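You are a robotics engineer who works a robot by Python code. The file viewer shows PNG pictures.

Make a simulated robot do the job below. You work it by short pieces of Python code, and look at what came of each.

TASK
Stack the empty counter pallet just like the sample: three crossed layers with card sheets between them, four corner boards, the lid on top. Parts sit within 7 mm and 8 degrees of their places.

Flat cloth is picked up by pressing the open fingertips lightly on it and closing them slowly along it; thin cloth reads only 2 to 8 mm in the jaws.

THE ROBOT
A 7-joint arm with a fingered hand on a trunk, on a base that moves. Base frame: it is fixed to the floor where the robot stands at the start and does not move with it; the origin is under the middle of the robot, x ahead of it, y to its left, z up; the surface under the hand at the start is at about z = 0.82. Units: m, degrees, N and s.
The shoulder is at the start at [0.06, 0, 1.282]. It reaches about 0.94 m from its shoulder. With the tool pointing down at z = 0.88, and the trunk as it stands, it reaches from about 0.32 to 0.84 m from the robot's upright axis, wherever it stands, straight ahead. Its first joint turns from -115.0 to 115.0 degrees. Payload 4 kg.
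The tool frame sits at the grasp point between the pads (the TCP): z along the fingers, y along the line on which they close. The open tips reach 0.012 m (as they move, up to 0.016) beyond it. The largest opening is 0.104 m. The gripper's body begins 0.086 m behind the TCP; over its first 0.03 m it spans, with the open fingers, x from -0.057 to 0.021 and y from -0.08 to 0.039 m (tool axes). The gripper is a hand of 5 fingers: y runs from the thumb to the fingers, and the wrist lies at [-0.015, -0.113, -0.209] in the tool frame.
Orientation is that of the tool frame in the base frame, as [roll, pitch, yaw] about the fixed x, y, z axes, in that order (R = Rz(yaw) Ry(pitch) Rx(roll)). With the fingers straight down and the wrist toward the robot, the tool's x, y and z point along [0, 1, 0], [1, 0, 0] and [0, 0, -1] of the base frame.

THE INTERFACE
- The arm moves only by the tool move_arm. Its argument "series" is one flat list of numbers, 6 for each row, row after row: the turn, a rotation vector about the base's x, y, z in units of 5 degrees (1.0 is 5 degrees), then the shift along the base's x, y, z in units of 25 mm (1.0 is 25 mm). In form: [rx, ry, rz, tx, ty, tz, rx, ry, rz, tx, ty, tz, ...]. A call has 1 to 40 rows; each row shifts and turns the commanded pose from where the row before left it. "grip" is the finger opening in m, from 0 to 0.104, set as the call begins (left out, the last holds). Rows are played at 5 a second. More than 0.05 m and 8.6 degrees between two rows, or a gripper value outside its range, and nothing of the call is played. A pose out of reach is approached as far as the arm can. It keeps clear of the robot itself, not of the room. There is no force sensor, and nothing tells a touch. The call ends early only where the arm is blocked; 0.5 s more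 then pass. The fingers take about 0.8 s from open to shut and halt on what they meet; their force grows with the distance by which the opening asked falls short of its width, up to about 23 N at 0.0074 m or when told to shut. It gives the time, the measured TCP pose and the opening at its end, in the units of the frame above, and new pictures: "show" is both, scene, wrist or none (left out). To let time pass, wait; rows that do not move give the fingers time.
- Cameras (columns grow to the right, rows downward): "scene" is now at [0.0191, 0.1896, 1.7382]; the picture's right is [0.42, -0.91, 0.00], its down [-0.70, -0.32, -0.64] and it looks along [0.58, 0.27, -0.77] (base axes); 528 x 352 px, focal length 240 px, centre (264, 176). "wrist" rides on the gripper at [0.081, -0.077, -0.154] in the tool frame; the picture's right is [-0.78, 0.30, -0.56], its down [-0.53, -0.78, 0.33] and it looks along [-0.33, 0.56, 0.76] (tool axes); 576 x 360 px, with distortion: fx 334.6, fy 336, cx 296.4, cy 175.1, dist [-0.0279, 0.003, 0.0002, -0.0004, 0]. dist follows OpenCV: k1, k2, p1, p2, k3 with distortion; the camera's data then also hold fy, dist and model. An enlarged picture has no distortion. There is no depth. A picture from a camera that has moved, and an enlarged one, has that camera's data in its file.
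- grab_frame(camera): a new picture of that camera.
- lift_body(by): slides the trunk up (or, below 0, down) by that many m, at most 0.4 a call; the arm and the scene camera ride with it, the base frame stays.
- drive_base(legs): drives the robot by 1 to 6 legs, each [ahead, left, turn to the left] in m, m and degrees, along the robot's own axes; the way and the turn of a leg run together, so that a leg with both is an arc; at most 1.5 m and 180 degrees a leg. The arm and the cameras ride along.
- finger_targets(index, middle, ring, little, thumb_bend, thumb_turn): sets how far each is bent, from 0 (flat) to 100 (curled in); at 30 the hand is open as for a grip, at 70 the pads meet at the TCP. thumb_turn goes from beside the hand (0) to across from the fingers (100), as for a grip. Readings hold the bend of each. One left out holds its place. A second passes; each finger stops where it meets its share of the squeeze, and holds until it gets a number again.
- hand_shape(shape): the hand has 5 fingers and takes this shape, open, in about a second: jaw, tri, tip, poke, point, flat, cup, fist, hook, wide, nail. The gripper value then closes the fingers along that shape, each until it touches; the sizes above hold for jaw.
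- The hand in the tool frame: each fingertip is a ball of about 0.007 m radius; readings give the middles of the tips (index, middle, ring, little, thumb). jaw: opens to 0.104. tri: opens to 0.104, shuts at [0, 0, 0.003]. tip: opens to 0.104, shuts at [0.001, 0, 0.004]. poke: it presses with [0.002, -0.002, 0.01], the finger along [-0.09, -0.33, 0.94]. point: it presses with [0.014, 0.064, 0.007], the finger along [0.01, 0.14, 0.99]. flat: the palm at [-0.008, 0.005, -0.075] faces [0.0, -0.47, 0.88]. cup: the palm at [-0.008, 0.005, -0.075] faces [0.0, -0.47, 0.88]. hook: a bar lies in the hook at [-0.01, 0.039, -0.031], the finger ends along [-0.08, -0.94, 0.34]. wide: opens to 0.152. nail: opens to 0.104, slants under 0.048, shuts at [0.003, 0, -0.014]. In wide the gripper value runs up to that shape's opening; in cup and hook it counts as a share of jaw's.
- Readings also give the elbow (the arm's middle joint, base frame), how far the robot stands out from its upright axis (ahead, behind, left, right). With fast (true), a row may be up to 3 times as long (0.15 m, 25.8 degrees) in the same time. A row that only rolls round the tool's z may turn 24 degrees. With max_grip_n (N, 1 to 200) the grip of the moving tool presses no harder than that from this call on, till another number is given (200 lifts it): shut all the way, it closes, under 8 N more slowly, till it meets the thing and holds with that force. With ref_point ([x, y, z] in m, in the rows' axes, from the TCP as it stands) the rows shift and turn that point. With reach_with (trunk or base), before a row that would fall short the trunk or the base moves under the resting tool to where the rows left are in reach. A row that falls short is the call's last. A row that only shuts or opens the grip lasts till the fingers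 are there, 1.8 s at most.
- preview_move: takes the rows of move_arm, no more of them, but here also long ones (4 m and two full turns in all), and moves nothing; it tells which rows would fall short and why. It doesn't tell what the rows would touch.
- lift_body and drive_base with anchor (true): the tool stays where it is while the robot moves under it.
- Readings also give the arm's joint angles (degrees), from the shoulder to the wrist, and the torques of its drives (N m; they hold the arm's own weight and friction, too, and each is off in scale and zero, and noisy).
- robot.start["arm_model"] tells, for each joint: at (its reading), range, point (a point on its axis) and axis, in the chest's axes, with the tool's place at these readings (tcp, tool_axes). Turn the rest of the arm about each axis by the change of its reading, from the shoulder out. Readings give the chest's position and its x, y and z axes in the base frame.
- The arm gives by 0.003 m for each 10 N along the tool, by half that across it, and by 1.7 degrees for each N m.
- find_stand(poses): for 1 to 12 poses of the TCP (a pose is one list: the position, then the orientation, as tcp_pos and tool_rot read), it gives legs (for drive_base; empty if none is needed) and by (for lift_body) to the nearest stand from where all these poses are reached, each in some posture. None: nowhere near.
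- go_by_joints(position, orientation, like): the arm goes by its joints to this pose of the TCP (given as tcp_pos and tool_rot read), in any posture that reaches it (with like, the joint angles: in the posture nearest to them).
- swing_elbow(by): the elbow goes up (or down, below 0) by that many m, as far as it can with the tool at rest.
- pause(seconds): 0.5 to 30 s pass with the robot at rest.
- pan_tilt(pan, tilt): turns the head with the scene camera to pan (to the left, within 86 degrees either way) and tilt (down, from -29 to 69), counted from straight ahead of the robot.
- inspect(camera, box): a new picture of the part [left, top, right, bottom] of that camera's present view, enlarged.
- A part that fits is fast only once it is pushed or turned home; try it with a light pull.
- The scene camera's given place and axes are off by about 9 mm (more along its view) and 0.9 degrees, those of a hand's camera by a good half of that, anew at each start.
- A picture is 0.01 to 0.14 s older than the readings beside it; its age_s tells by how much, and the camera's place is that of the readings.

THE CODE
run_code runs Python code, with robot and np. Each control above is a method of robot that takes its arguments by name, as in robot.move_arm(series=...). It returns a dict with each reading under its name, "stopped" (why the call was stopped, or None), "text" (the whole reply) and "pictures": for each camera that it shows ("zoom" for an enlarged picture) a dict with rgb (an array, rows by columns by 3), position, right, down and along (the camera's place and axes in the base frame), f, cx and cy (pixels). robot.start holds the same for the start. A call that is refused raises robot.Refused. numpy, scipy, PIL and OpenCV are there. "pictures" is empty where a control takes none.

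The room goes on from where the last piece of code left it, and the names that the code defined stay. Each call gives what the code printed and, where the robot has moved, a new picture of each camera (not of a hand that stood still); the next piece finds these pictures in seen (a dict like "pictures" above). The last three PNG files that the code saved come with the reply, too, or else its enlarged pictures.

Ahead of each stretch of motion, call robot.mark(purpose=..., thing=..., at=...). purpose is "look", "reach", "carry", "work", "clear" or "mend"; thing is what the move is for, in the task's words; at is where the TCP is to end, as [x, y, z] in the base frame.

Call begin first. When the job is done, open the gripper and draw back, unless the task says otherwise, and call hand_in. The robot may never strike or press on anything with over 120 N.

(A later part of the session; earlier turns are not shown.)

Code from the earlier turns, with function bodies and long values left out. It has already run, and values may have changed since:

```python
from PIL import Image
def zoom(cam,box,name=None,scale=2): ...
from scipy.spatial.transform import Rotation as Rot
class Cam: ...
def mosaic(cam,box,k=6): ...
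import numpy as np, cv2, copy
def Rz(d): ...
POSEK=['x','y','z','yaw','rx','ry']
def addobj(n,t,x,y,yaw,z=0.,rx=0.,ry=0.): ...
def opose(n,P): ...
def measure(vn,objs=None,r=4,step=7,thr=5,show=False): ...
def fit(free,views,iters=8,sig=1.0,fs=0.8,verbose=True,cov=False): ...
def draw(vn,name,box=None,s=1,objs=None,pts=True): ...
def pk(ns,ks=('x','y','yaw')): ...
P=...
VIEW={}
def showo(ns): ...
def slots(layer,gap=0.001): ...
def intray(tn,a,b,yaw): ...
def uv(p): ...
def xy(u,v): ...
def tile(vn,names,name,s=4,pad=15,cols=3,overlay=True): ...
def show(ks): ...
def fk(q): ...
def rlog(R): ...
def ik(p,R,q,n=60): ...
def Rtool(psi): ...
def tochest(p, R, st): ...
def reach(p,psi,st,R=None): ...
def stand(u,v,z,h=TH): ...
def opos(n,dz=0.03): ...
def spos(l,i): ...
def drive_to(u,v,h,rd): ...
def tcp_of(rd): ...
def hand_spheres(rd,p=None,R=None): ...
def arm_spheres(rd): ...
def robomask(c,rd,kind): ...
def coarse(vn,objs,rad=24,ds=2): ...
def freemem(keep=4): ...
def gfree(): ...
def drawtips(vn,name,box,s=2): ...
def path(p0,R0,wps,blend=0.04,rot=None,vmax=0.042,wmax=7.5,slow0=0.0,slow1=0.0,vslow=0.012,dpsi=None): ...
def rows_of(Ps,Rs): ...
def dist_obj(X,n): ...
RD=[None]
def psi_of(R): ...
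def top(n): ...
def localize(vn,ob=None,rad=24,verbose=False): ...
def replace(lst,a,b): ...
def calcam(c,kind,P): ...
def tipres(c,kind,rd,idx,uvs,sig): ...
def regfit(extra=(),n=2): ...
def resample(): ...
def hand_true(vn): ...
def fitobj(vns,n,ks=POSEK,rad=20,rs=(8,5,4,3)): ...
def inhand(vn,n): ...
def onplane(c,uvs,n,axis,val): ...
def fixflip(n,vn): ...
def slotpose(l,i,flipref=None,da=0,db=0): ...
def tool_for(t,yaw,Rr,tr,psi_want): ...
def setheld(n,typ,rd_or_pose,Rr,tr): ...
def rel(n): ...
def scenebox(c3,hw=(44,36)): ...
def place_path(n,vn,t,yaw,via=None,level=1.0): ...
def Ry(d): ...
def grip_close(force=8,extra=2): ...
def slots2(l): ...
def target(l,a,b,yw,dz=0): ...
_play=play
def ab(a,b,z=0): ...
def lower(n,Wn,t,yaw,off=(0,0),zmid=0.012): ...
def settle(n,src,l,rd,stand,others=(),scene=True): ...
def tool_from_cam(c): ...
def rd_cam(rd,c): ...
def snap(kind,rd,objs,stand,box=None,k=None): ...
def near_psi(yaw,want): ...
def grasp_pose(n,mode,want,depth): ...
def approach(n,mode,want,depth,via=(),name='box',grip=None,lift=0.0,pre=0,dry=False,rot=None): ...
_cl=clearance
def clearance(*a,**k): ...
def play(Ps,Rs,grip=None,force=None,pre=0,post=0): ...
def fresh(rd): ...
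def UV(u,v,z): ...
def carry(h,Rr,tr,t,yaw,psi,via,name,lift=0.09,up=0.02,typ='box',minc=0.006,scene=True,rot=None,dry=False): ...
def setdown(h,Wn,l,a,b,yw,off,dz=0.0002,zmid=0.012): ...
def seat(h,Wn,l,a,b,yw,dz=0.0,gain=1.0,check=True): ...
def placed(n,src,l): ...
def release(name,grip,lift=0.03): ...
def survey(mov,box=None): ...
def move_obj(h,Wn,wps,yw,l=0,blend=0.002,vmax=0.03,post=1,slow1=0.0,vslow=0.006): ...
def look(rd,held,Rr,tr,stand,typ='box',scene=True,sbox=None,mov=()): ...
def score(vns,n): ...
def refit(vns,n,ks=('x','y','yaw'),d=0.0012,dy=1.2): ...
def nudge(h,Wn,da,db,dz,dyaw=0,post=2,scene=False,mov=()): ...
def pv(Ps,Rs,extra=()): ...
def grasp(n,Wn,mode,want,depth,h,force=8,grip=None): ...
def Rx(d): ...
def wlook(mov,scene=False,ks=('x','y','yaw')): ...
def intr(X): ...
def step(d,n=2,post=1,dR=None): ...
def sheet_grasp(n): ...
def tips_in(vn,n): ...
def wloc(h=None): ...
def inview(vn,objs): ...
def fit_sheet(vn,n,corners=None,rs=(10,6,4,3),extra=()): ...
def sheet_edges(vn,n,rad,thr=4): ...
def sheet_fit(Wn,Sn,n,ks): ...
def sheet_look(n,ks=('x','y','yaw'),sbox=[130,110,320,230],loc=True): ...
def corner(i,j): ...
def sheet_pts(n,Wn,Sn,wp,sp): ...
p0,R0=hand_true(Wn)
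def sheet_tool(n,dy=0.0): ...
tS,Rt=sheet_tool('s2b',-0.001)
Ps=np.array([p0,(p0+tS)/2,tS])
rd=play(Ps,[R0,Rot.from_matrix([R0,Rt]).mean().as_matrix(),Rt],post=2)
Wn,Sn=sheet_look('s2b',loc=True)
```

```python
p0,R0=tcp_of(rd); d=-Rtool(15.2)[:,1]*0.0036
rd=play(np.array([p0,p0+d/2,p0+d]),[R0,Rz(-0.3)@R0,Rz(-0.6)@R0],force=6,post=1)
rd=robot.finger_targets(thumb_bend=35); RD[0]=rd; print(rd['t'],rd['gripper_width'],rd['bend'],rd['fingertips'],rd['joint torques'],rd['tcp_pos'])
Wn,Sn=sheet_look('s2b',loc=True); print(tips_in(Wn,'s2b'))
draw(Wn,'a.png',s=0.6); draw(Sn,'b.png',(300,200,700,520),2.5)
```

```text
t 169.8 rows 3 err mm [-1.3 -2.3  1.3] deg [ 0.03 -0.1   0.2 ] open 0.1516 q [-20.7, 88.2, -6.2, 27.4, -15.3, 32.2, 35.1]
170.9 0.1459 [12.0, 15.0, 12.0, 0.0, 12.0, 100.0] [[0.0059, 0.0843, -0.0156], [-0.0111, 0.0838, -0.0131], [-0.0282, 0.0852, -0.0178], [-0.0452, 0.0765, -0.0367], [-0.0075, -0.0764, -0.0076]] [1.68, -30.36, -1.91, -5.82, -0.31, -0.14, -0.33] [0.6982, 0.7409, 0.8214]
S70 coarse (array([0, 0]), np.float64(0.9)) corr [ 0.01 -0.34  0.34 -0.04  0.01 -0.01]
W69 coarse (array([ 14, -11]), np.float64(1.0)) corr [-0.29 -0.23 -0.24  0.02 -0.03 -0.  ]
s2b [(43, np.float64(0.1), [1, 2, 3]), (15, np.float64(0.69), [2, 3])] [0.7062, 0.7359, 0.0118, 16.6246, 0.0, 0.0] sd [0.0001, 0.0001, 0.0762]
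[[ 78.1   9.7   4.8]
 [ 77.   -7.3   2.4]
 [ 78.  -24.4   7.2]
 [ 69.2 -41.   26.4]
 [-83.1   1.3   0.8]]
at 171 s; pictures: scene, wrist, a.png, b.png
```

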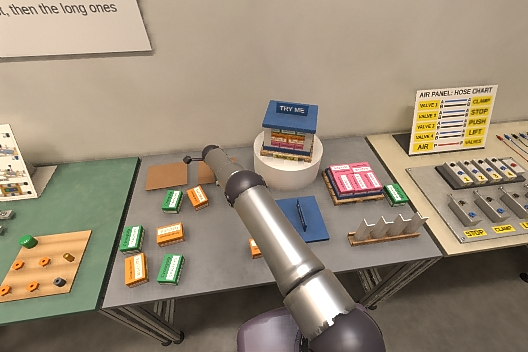

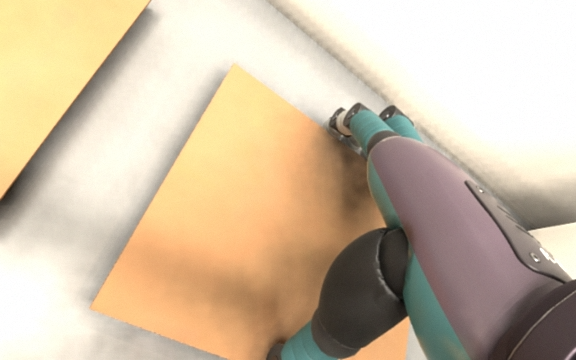

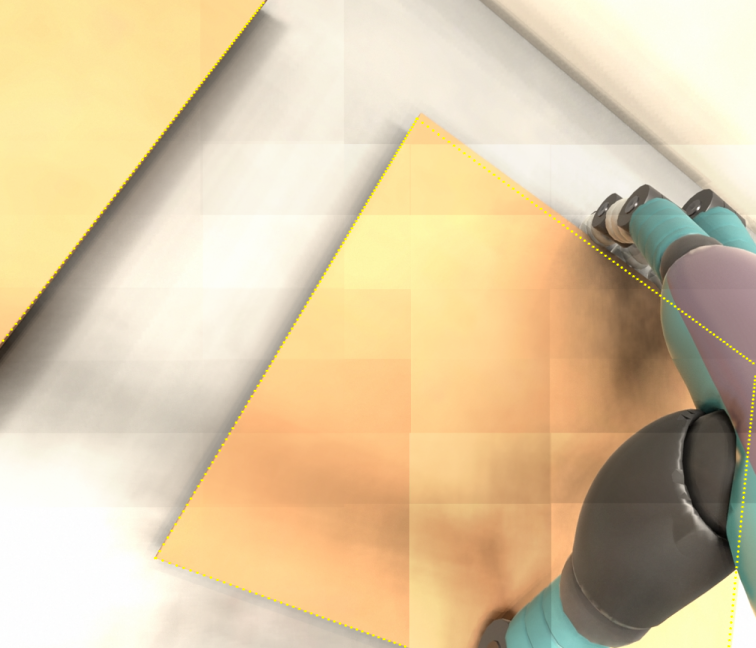

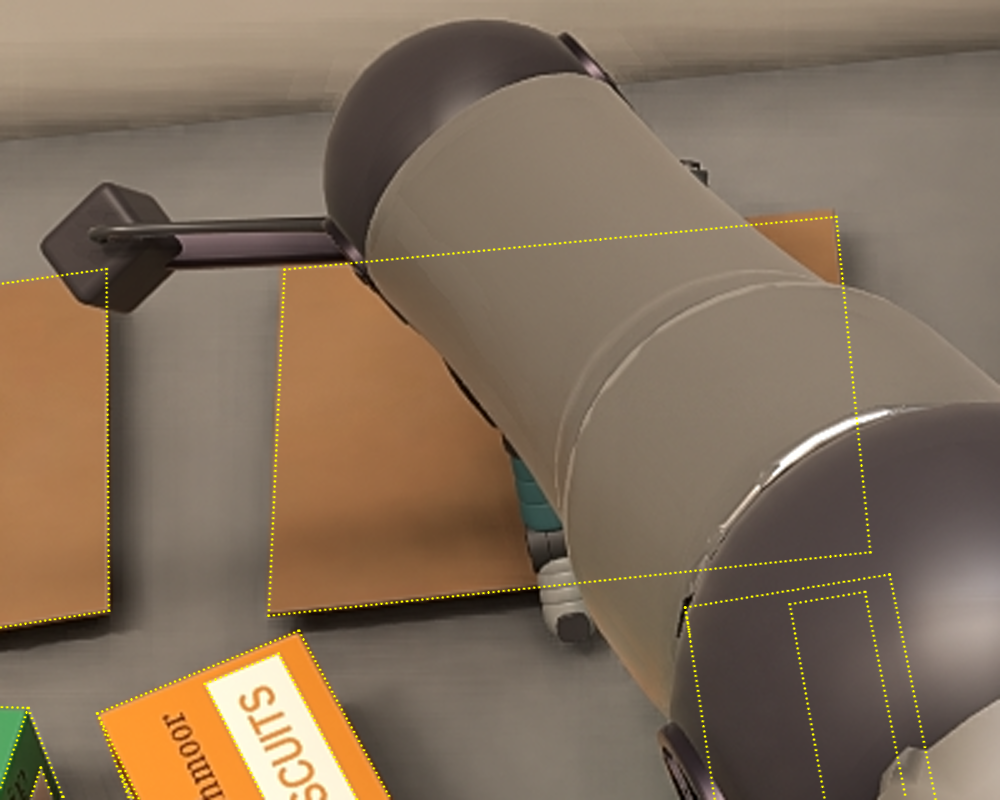

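```python
sheet_pts('s2b',Wn,Sn,[((1,1),(421/0.6,113/0.6)),((-1,1),(156/0.6,557/0.6))],[((1,-1),(300+835/2.5,200+210/2.5)),((-1,1),(300+268/2.5,200+615/2.5))])
zoom('wrist',[300,100,396,160],'a.png',1); zoom('wrist',[220,300,316,360],'c.png',1); draw(Sn,'b.png',(440,380,600,480),6)
```

```text
fit n 8 med|r| 0.02 out>2: 0.00
fit n 75 med|r| 0.09 out>2: 0.03
fit n 75 med|r| 0.09 out>2: 0.03
s2b [0.7062, 0.736, 0.0138, 16.6849, 0.5263, -1.0117]
[[ 78.1   9.5   1.3]
 [ 76.9  -7.5  -1. ]
 [ 78.  -24.6   3.8]
 [ 69.6 -41.1  23.2]
 [-83.1   1.3   0.5]]
corner heights [0.0127, 0.012, 0.0155, 0.0149]
(array([[ 0.032 ,  0.9994, -0.0093],
       [ 0.9985, -0.0324, -0.0436],
       [-0.0438, -0.0079, -0.999 ]]), array([-0.0061,  0.0067, -0.0108]))
at 171 s; pictures: a.png, c.png, b.png
```

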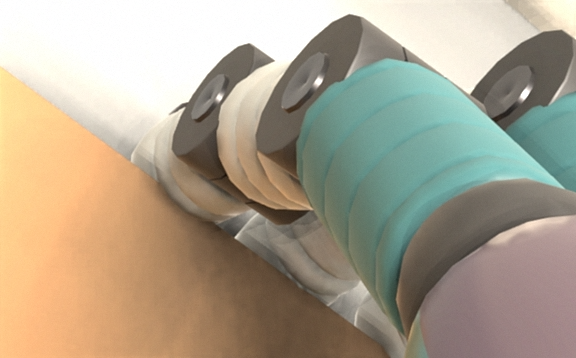

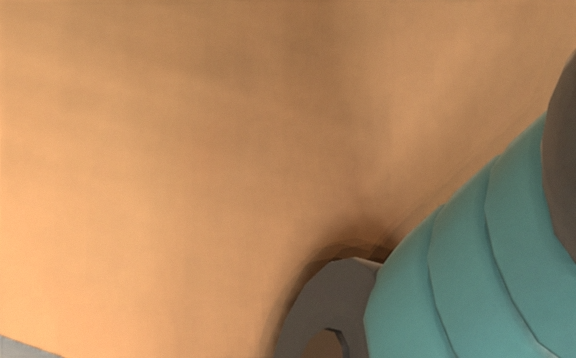

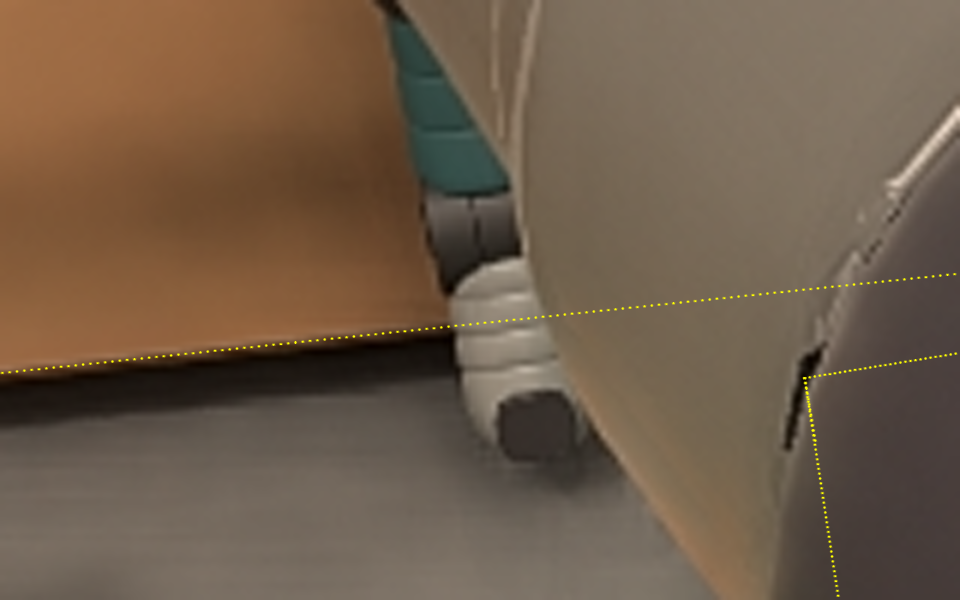

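```python
import inspect as _i
print(RD[0]['text'][:1500])
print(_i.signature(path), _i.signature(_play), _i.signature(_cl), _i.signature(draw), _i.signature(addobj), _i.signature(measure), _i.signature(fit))
s=robot.grab_frame(camera='scene')['pictures']['scene']; w=robot.grab_frame(camera='wrist')['pictures']['wrist']
Image.fromarray(s['rgb']).resize((1056,704),Image.LANCZOS).save('a.png'); Image.fromarray(w['rgb']).resize((1152,720),Image.LANCZOS).save('b.png')
print(list(VIEW)[-6:], {k:P[k] for k in P if k.startswith('s2b.')}, P['st'],P['sa'],P['sb'])
```

```text
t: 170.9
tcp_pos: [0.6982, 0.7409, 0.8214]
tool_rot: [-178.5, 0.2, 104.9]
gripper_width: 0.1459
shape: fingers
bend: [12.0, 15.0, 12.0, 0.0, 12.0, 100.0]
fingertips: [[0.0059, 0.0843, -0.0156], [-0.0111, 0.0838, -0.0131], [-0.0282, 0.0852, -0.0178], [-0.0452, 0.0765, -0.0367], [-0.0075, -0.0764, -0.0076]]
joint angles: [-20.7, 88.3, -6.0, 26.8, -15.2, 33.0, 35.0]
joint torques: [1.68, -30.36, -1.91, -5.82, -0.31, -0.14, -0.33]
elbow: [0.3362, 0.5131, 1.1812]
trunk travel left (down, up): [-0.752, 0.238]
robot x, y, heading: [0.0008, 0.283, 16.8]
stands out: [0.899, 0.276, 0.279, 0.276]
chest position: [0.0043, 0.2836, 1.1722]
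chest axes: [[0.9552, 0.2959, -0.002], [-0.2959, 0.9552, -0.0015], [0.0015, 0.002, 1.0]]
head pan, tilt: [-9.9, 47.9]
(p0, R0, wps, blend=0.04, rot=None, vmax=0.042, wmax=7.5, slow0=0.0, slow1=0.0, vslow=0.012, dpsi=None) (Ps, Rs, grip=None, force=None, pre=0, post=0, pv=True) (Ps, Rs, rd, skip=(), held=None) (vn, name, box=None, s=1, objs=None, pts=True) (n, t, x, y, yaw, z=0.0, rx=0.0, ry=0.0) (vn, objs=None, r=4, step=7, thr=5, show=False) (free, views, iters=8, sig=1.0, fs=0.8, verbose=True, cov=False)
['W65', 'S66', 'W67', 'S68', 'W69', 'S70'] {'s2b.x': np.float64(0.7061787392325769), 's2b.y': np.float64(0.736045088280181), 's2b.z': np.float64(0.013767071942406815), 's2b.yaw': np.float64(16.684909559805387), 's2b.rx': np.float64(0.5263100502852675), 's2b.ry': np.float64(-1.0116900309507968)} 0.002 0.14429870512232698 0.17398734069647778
at 171 s; pictures: a.png, b.png
```

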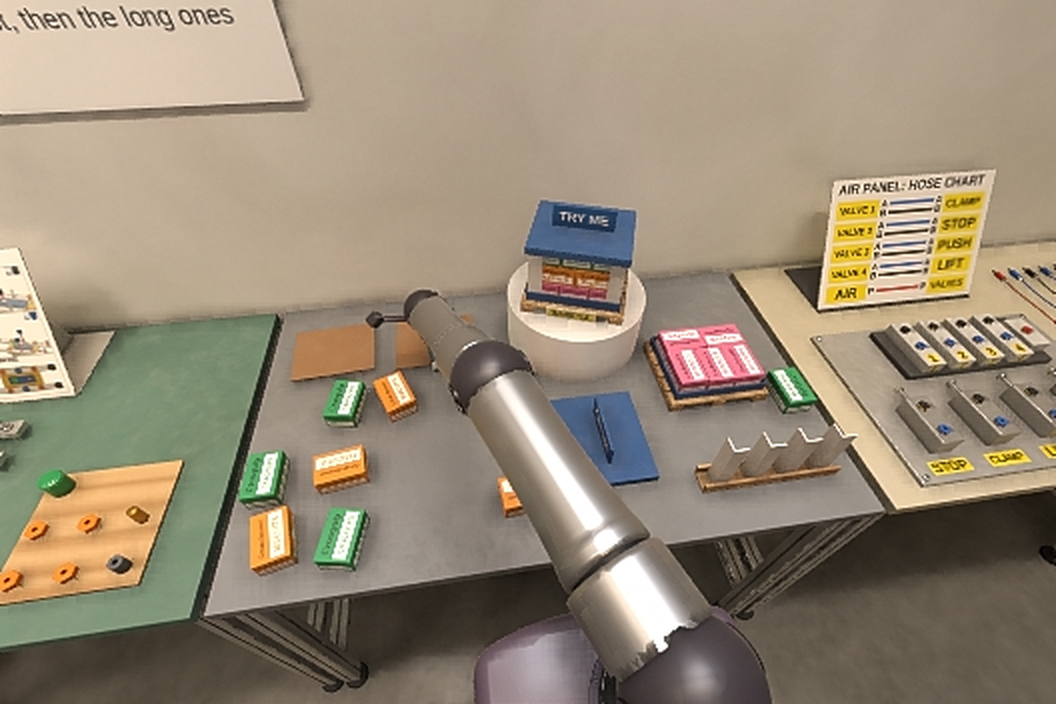

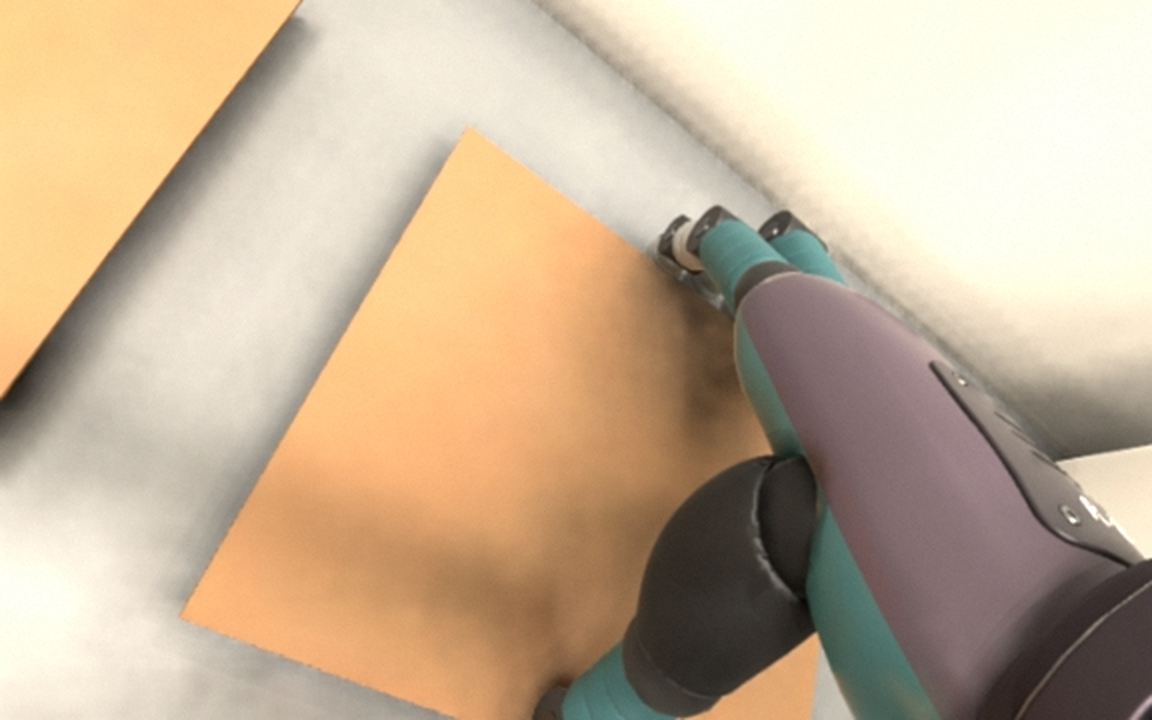

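```python
Rr,tr=inhand('W69','s2b'); print(np.round(Rr,3),tr); Rr0,tr0=Rr.copy(),tr.copy()
p0,R0=tcp_of(RD[0])
pt=target(0,0,0,0,0.04)[0]
robot.mark(purpose='carry',thing='card sheet',at=[float(x) for x in pt])
Ps=np.array([p0+[0,0,z] for z in (0,0.004,0.010,0.018,0.028)])
rd=play(Ps,[R0]*5)
print(rd['gripper_width'],rd['fingertips'],rd['tcp_pos'])
```

```text
[[ 0.032  0.999 -0.009]
 [ 0.999 -0.032 -0.044]
 [-0.044 -0.008 -0.999]] [-0.0061  0.0067 -0.0108]
t 172.3 rows 4 err mm [ 1.4 -0.1 -3.5] deg [-0.02 -0.32  0.2 ] open 0.1325 q [-20.8, 84.6, -5.9, 29.9, -15.1, 33.3, 34.4]
0.1325 [[0.0059, 0.0831, -0.0146], [-0.0119, 0.0831, -0.0133], [-0.0278, 0.0835, -0.017], [-0.0452, 0.0765, -0.0367], [-0.012, -0.0627, -0.0019]] [0.6996, 0.7408, 0.8459]
at 172 s; pictures: scene, wrist
```

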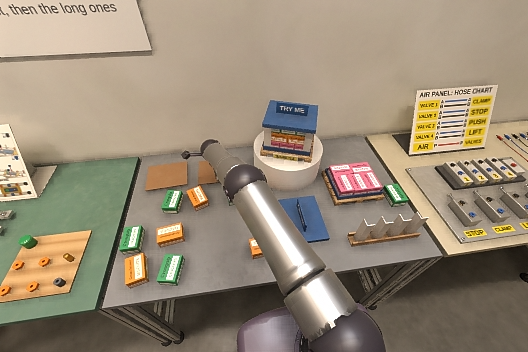

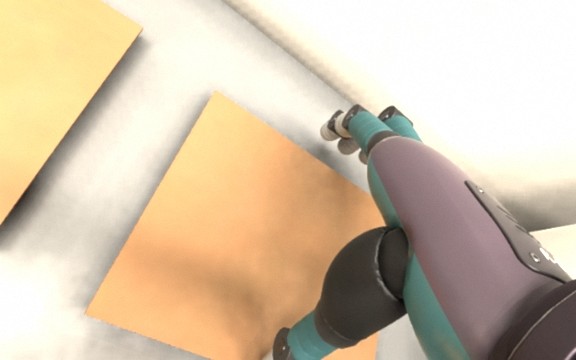

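```python
Wn,Sn=sheet_look('s2b',POSEK)
print(tips_in(Wn,'s2b'))
draw(Wn,'a.png'); draw(Sn,'b.png')
```

```text
S72 coarse (array([ 0, -1]), np.float64(0.89)) corr [ 0.   -0.3   0.36 -0.04  0.   -0.01]
W71 coarse (array([-2,  6]), np.float64(0.99)) corr [ 0.32 -0.83 -0.22  0.04  0.03  0.08]
s2b [(65, np.float64(0.08), [1, 2, 3]), (16, np.float64(0.07), [2, 3])] [0.7073, 0.7364, 0.0105, 16.9308, 0.2095, 0.0841] sd [0.0001, 0.0001, 0.0006, 0.0868, 0.2853, 0.375]
[[ 78.7  10.   28.8]
 [ 78.   -7.8  27.6]
 [ 77.9 -23.7  31.4]
 [ 70.7 -40.7  51.4]
 [-67.9  -2.9  18.9]]
at 172 s; pictures: a.png, b.png
```

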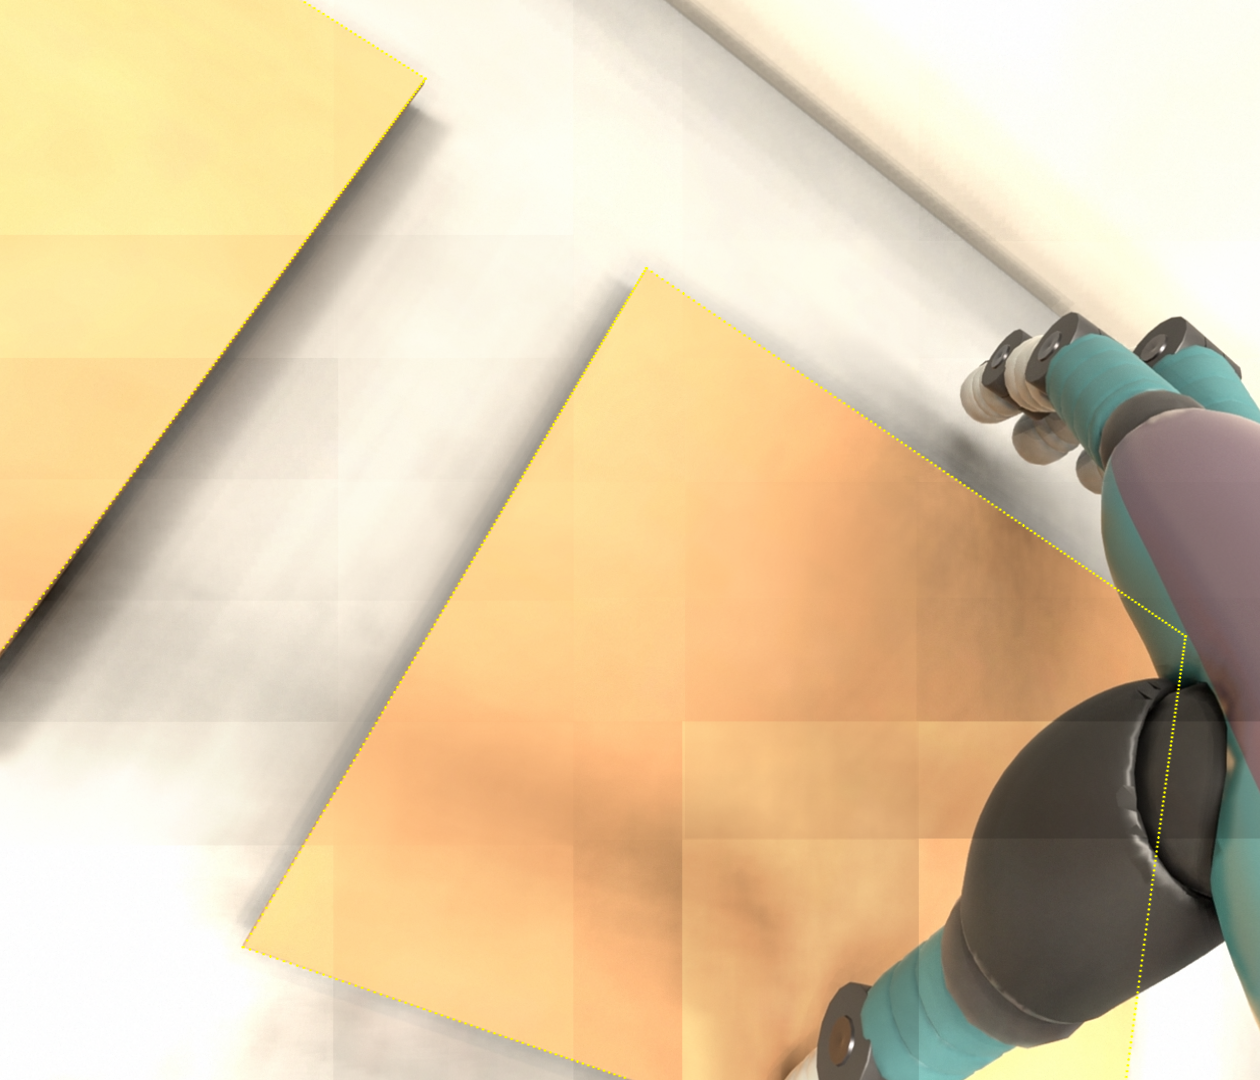

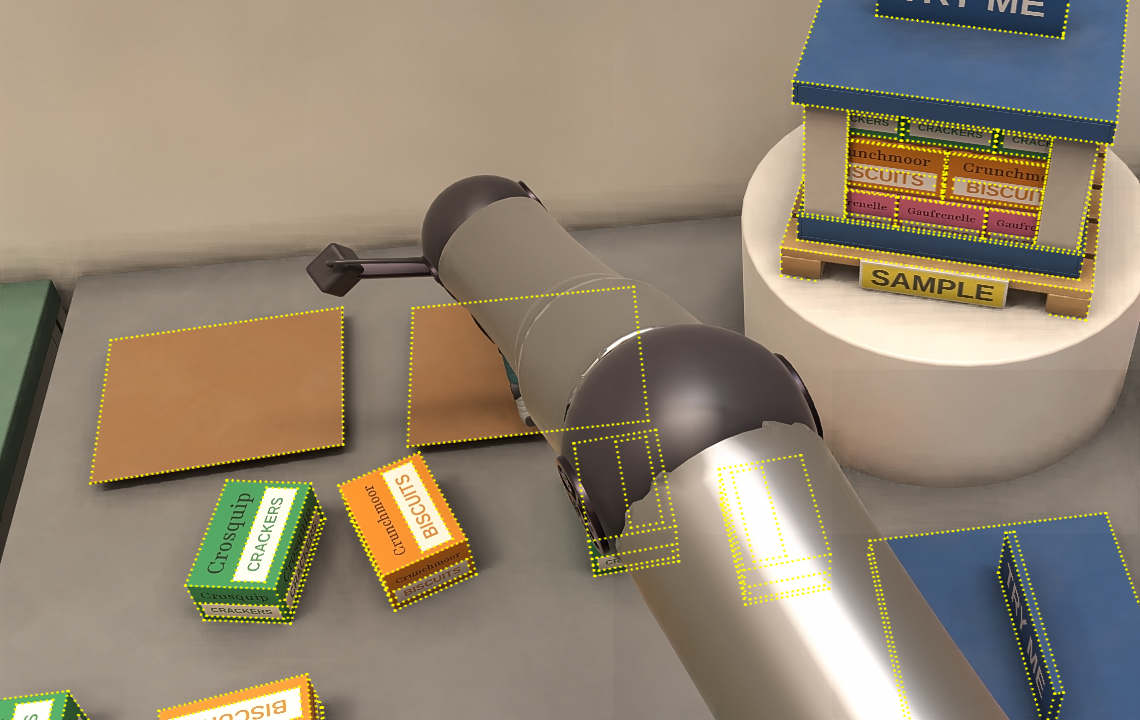

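```python
print(RD[0]['bend'], [k for k in VIEW if VIEW[k].get('cam') is not None and getattr(VIEW[k]['cam'],'rgb',None) is not None][-40:])
c1=mosaic('wrist',[230,200,470,360],4); Image.fromarray(c1.rgb).save('a.png')
c2=mosaic('scene',[190,150,278,209],6); Image.fromarray(c2.rgb).resize((1056,708),Image.LANCZOS).save('b.png')
c3=mosaic('wrist',[300,80,444,200],6); Image.fromarray(c3.rgb).save('c.png')
```

```text
[14.0, 16.0, 13.0, 0.0, 20.0, 100.0] ['W33', 'W34', 'W35', 'W36', 'S37', 'W38', 'S39', 'W40', 'W41', 'S42', 'W43', 'W44', 'W45', 'W46', 'W47', 'W48', 'S49', 'W50', 'W51', 'W52', 'W53', 'W54', 'W55', 'S56', 'W57', 'S58', 'W59', 'S60', 'W61', 'S62', 'W63', 'S64', 'W65', 'S66', 'W67', 'S68', 'W69', 'S70', 'W71', 'S72']
at 172 s; pictures: a.png, b.png, c.png
```

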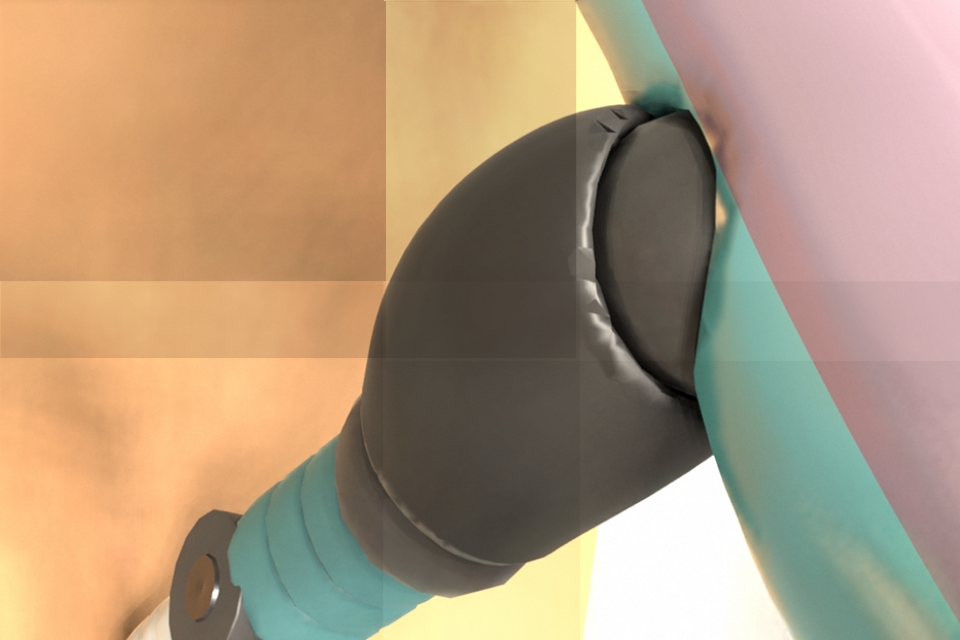

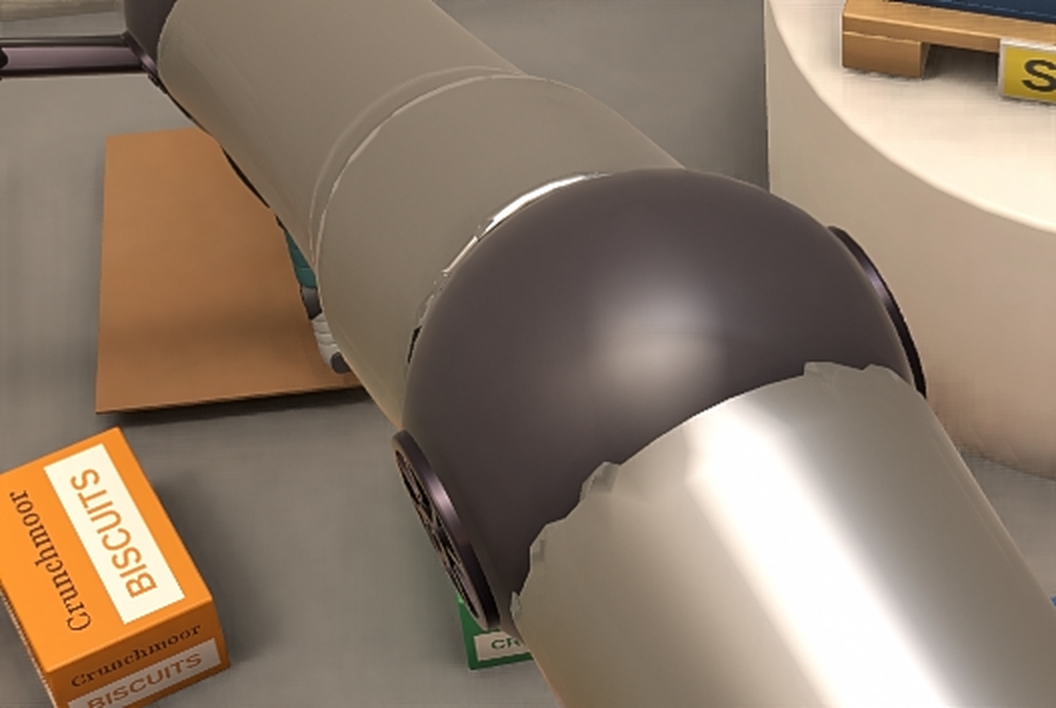

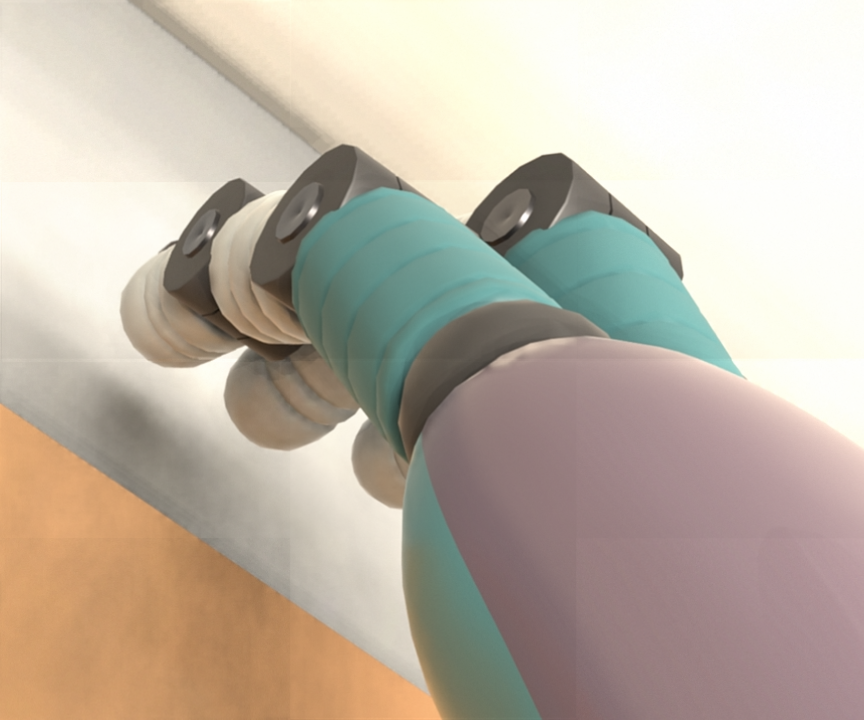

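```python
g=robot.grab_frame(camera='wrist'); print({k:v for k,v in g.items() if k not in('pictures','text')}); print(g['text'][:600])
for k in ['W59','W61','W63','W65','W67','W69','W71']:
    r=VIEW[k]['rd']; print(k,r['t'],r.get('shape'),r.get('bend'),r['gripper_width'],r['fingertips'])
print([m for m in dir(Cam) if not m.startswith('__')], vars(c1).keys())
```

```text
{'stopped': None, 'taken': ''}
taken
W59 164.5 wide [16.0, 21.0, 13.0, 15.0, 0.0, 100.0] 0.147 [[0.0057, 0.0798, -0.012], [-0.0107, 0.0761, -0.0064], [-0.0282, 0.0839, -0.0159], [-0.0425, 0.0674, -0.0263], [0.0011, -0.0811, -0.0137]]
W61 165.6 wide [16.0, 21.0, 13.0, 14.0, 0.0, 100.0] 0.1471 [[0.0057, 0.0798, -0.012], [-0.0107, 0.0761, -0.0064], [-0.0282, 0.0839, -0.0159], [-0.0426, 0.0675, -0.0281], [0.0001, -0.0817, -0.0138]]
W63 166.5 wide [14.0, 16.0, 13.0, 0.0, 0.0, 100.0] 0.1514 [[0.0061, 0.0823, -0.0143], [-0.0111, 0.0823, -0.0127], [-0.0282, 0.0839, -0.0159], [-0.0451, 0.0777, -0.0372], [0.0004, -0.0843, -0.0168]]
W65 167.8 wide [14.0, 16.0, 13.0, 0.0, 0.0, 100.0] 0.1512 [[0.0061, 0.0823, -0.0143], [-0.0111, 0.0823, -0.0127], [-0.0282, 0.0839, -0.0159], [-0.0451, 0.0767, -0.0359], [0.0003, -0.0838, -0.0149]]
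W67 168.8 wide [14.0, 16.0, 13.0, 0.0, 0.0, 100.0] 0.1516 [[0.0061, 0.0823, -0.0143], [-0.0111, 0.0823, -0.0127], [-0.0282, 0.0839, -0.0159], [-0.0452, 0.0765, -0.0367], [0.0013, -0.0839, -0.0163]]
W69 170.9 fingers [12.0, 15.0, 12.0, 0.0, 12.0, 100.0] 0.1459 [[0.0059, 0.0843, -0.0156], [-0.0111, 0.0838, -0.0131], [-0.0282, 0.0852, -0.0178], [-0.0452, 0.0765, -0.0367], [-0.0075, -0.0764, -0.0076]]
W71 172.3 fingers [14.0, 16.0, 13.0, 0.0, 20.0, 100.0] 0.1325 [[0.0059, 0.0831, -0.0146], [-0.0119, 0.0831, -0.0133], [-0.0278, 0.0835, -0.017], [-0.0452, 0.0765, -0.0367], [-0.012, -0.0627, -0.0019]]
['onz', 'proj', 'ray'] dict_keys(['pos', 'R', 'f', 'fy', 'cx', 'cy', 'dist', 'rgb'])
at 172 s; pictures: none, as the robot has not moved
```

```python
for k in [k for k in VIEW if k[0]=='W' and getattr(VIEW[k]['cam'],'rgb',None) is not None]:
    r=VIEW[k]['rd']; c=VIEW[k]['cam']; print(k,r['t'],r.get('shape'),r['gripper_width'],r['fingertips'][0],r['fingertips'][4],c.rgb.shape,round(c.f),round(c.cx),round(c.cy))
```

```text
Traceback (most recent call last):
  File "code94", line 2, in <module>
    r=VIEW[k]['rd']; c=VIEW[k]['cam']; print(k,r['t'],r.get('shape'),r['gripper_width'],r['fingertips'][0],r['fingertips'][4],c.rgb.shape,round(c.f),round(c.cx),round(c.cy))
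                                               ~^^^^^
TypeError: 'NoneType' object is not subscriptable
at 172 s; pictures: none, as the robot has not moved
```

```python
for k in [k for k in VIEW if k[0]=='W' and getattr(VIEW[k]['cam'],'rgb',None) is not None and VIEW[k].get('rd')]:
    r=VIEW[k]['rd']; c=VIEW[k]['cam']; print(k,r['t'],r.get('shape'),r['gripper_width'],r['fingertips'][0],r['fingertips'][4],c.rgb.shape,round(c.f),round(c.cx),round(c.cy))
print(robot.start['fingertips'],robot.start.get('bend'),robot.start['gripper_width'])
```

```text
W2 6.0 tri 0.1021 [0.0085, 0.0583, 0.0029] [0.0003, -0.0594, 0.0023] (1080, 1260, 3) 1004 889 525
W3 10.0 tri 0.0826 [0.0095, 0.0479, 0.0041] [-0.0005, -0.0491, 0.0028] (1080, 1260, 3) 1004 889 525
W6 12.3 tri 0.0982 [0.0097, 0.0582, 0.0034] [-0.0001, -0.0605, 0.0013] (1080, 1260, 3) 1004 889 525
W7 14.9 tri 0.0889 [0.0096, 0.056, 0.0036] [0.0004, -0.0529, 0.0025] (1080, 1260, 3) 1004 889 525
W8 15.4 tri 0.0893 [0.0088, 0.0527, 0.0054] [0.0004, -0.0492, 0.0044] (1080, 1260, 3) 1004 889 525
W9 18.8 tri 0.0891 [0.0088, 0.0527, 0.0054] [0.0004, -0.0492, 0.0044] (1080, 1260, 3) 1004 889 525
W11 19.9 tri 0.089 [0.0086, 0.052, 0.0052] [0.0004, -0.0492, 0.0044] (1080, 1260, 3) 1004 889 525
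W12 23.4 tri 0.1012 [0.0092, 0.0596, 0.0027] [-0.0002, -0.059, 0.0017] (1080, 1260, 3) 1004 889 525
W14 28.0 tri 0.1012 [0.0092, 0.0596, 0.0027] [-0.0002, -0.059, 0.0017] (1080, 1260, 3) 1004 889 525
W15 31.0 tri 0.0829 [0.0081, 0.046, 0.004] [-0.0015, -0.0509, 0.0032] (780, 750, 3) 1004 439 225
W16 35.1 tri 0.0829 [0.0081, 0.046, 0.004] [-0.0007, -0.0517, 0.0024] (1080, 1260, 3) 1004 889 525
W18 36.7 tri 0.0838 [0.0075, 0.0463, 0.0044] [-0.0014, -0.0514, 0.0026] (1080, 1260, 3) 1004 889 525
W19 44.2 tri 0.095 [0.0091, 0.0577, 0.0031] [0.0002, -0.0591, 0.0009] (1080, 1260, 3) 1004 889 525
W22 50.4 tri 0.095 [0.0091, 0.0577, 0.0031] [0.0002, -0.0591, 0.0009] (1080, 1728, 3) 1004 889 525
W23 72.4 tri 0.095 [0.0091, 0.0577, 0.0031] [0.0002, -0.0591, 0.0009] (1080, 1260, 3) 1004 889 525
W24 80.1 tri 0.0806 [0.0089, 0.0494, 0.0043] [0.0006, -0.0469, 0.0029] (750, 690, 3) 1004 379 195
W25 87.1 tri 0.0789 [0.0089, 0.0494, 0.0043] [0.0006, -0.0469, 0.0029] (1080, 1260, 3) 1004 889 525
W27 88.7 tri 0.0789 [0.0089, 0.0494, 0.0043] [0.0006, -0.0469, 0.0029] (1080, 1260, 3) 1004 889 525
W28 89.0 tri 0.0789 [0.0089, 0.0494, 0.0043] [0.0006, -0.0469, 0.0029] (1080, 1260, 3) 1004 889 525
W29 89.5 tri 0.0789 [0.0089, 0.0494, 0.0043] [0.0006, -0.0469, 0.0029] (1080, 1260, 3) 1004 889 525
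W30 96.5 tri 0.0982 [0.0085, 0.0588, 0.0028] [-0.0007, -0.0594, 0.0013] (1080, 1260, 3) 1004 889 525
W32 99.5 tri 0.0911 [0.009, 0.0491, 0.0047] [-0.0007, -0.0525, 0.0032] (750, 690, 3) 1004 379 195
W33 104.9 tri 0.0881 [0.0083, 0.0468, 0.0056] [0.0003, -0.0524, 0.0028] (1080, 1260, 3) 1004 889 525
W34 106.1 tri 0.0865 [0.0074, 0.0474, 0.0049] [0.0003, -0.0524, 0.0028] (1080, 1260, 3) 1004 889 525
W35 108.2 tri 0.0865 [0.0074, 0.0474, 0.0049] [0.0003, -0.0524, 0.0028] (1080, 1260, 3) 1004 889 525
W36 111.0 tri 0.0869 [0.009, 0.0457, 0.0046] [0.0003, -0.0524, 0.0028] (1080, 1260, 3) 1004 889 525
W38 113.0 tri 0.0869 [0.0095, 0.0468, 0.0049] [0.0003, -0.0524, 0.0028] (1080, 1260, 3) 1004 889 525
W40 113.9 tri 0.0869 [0.0095, 0.0468, 0.0049] [0.0011, -0.0521, 0.0036] (1080, 1260, 3) 1004 889 525
W41 121.9 tri 0.0976 [0.009, 0.0574, 0.0025] [0.0002, -0.0604, 0.001] (1080, 1260, 3) 1004 889 525
W43 131.9 tri 0.0522 [0.009, 0.0315, 0.0043] [0.0004, -0.036, 0.0034] (750, 690, 3) 1004 379 195
W44 137.0 tri 0.0515 [0.009, 0.0315, 0.0043] [0.0004, -0.036, 0.0034] (1080, 1260, 3) 1004 889 525
W45 138.8 tri 0.0513 [0.009, 0.0315, 0.0043] [-0.0009, -0.0362, 0.0026] (1080, 1260, 3) 1004 889 525
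W46 139.7 tri 0.0513 [0.009, 0.0315, 0.0043] [0.0003, -0.0355, 0.0029] (1080, 1260, 3) 1004 889 525
W47 143.3 tri 0.1031 [0.0083, 0.0573, 0.0026] [-0.0005, -0.0599, 0.0013] (1080, 1260, 3) 1004 889 525
W48 144.7 tri 0.1012 [0.0083, 0.0573, 0.0026] [0.0001, -0.0593, 0.0027] (1080, 1260, 3) 1004 889 525
W50 151.6 wide 0.1502 [0.0061, 0.0817, -0.013] [-0.0001, -0.0831, -0.0139] (1080, 1260, 3) 1004 889 525
W51 153.1 fingers 0.1512 [0.0058, 0.0817, -0.014] [0.0009, -0.0842, -0.0148] (1080, 1260, 3) 1004 889 525
W52 155.0 wide 0.1518 [0.0058, 0.0817, -0.014] [0.0009, -0.0842, -0.0148] (1080, 1260, 3) 1004 889 525
W53 156.2 wide 0.1518 [0.0058, 0.0817, -0.014] [0.0009, -0.0842, -0.0148] (1080, 1260, 3) 1004 889 525
W54 157.8 wide 0.1424 [0.0062, 0.0816, -0.0129] [0.0001, -0.0825, -0.0151] (1080, 1260, 3) 1004 889 525
W55 158.6 wide 0.1415 [0.0054, 0.0778, -0.0092] [0.0021, -0.0799, -0.0122] (1080, 1260, 3) 1004 889 525
W57 164.0 wide 0.1471 [0.0057, 0.0798, -0.012] [-0.0001, -0.0803, -0.0148] (1080, 1260, 3) 1004 889 525
W59 164.5 wide 0.147 [0.0057, 0.0798, -0.012] [0.0011, -0.0811, -0.0137] (1080, 1260, 3) 1004 889 525
W61 165.6 wide 0.1471 [0.0057, 0.0798, -0.012] [0.0001, -0.0817, -0.0138] (1080, 1260, 3) 1004 889 525
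W63 166.5 wide 0.1514 [0.0061, 0.0823, -0.0143] [0.0004, -0.0843, -0.0168] (1080, 1260, 3) 1004 889 525
W65 167.8 wide 0.1512 [0.0061, 0.0823, -0.0143] [0.0003, -0.0838, -0.0149] (1080, 1260, 3) 1004 889 525
W67 168.8 wide 0.1516 [0.0061, 0.0823, -0.0143] [0.0013, -0.0839, -0.0163] (1080, 1260, 3) 1004 889 525
W69 170.9 fingers 0.1459 [0.0059, 0.0843, -0.0156] [-0.0075, -0.0764, -0.0076] (1080, 1260, 3) 1004 889 525
W71 172.3 fingers 0.1325 [0.0059, 0.0831, -0.0146] [-0.012, -0.0627, -0.0019] (1080, 1260, 3) 1004 889 525
[[0.0055, 0.0575, 0.0019], [-0.011, 0.0592, 0.0045], [-0.0287, 0.0583, -0.0001], [-0.0427, 0.0571, -0.0187], [0.0003, -0.0594, 0.0023]] [30.0, 30.0, 30.0, 30.0, 30.0, 97.0] 0.1037
at 172 s; pictures: none, as the robot has not moved
```

```python
for nm,k in zip('abc',['W47','W44','W67']):
    Image.fromarray(VIEW[k]['cam'].rgb.astype(np.uint8)).save(nm+'.png')
```

```text
at 172 s; pictures: a.png, b.png, c.png
```

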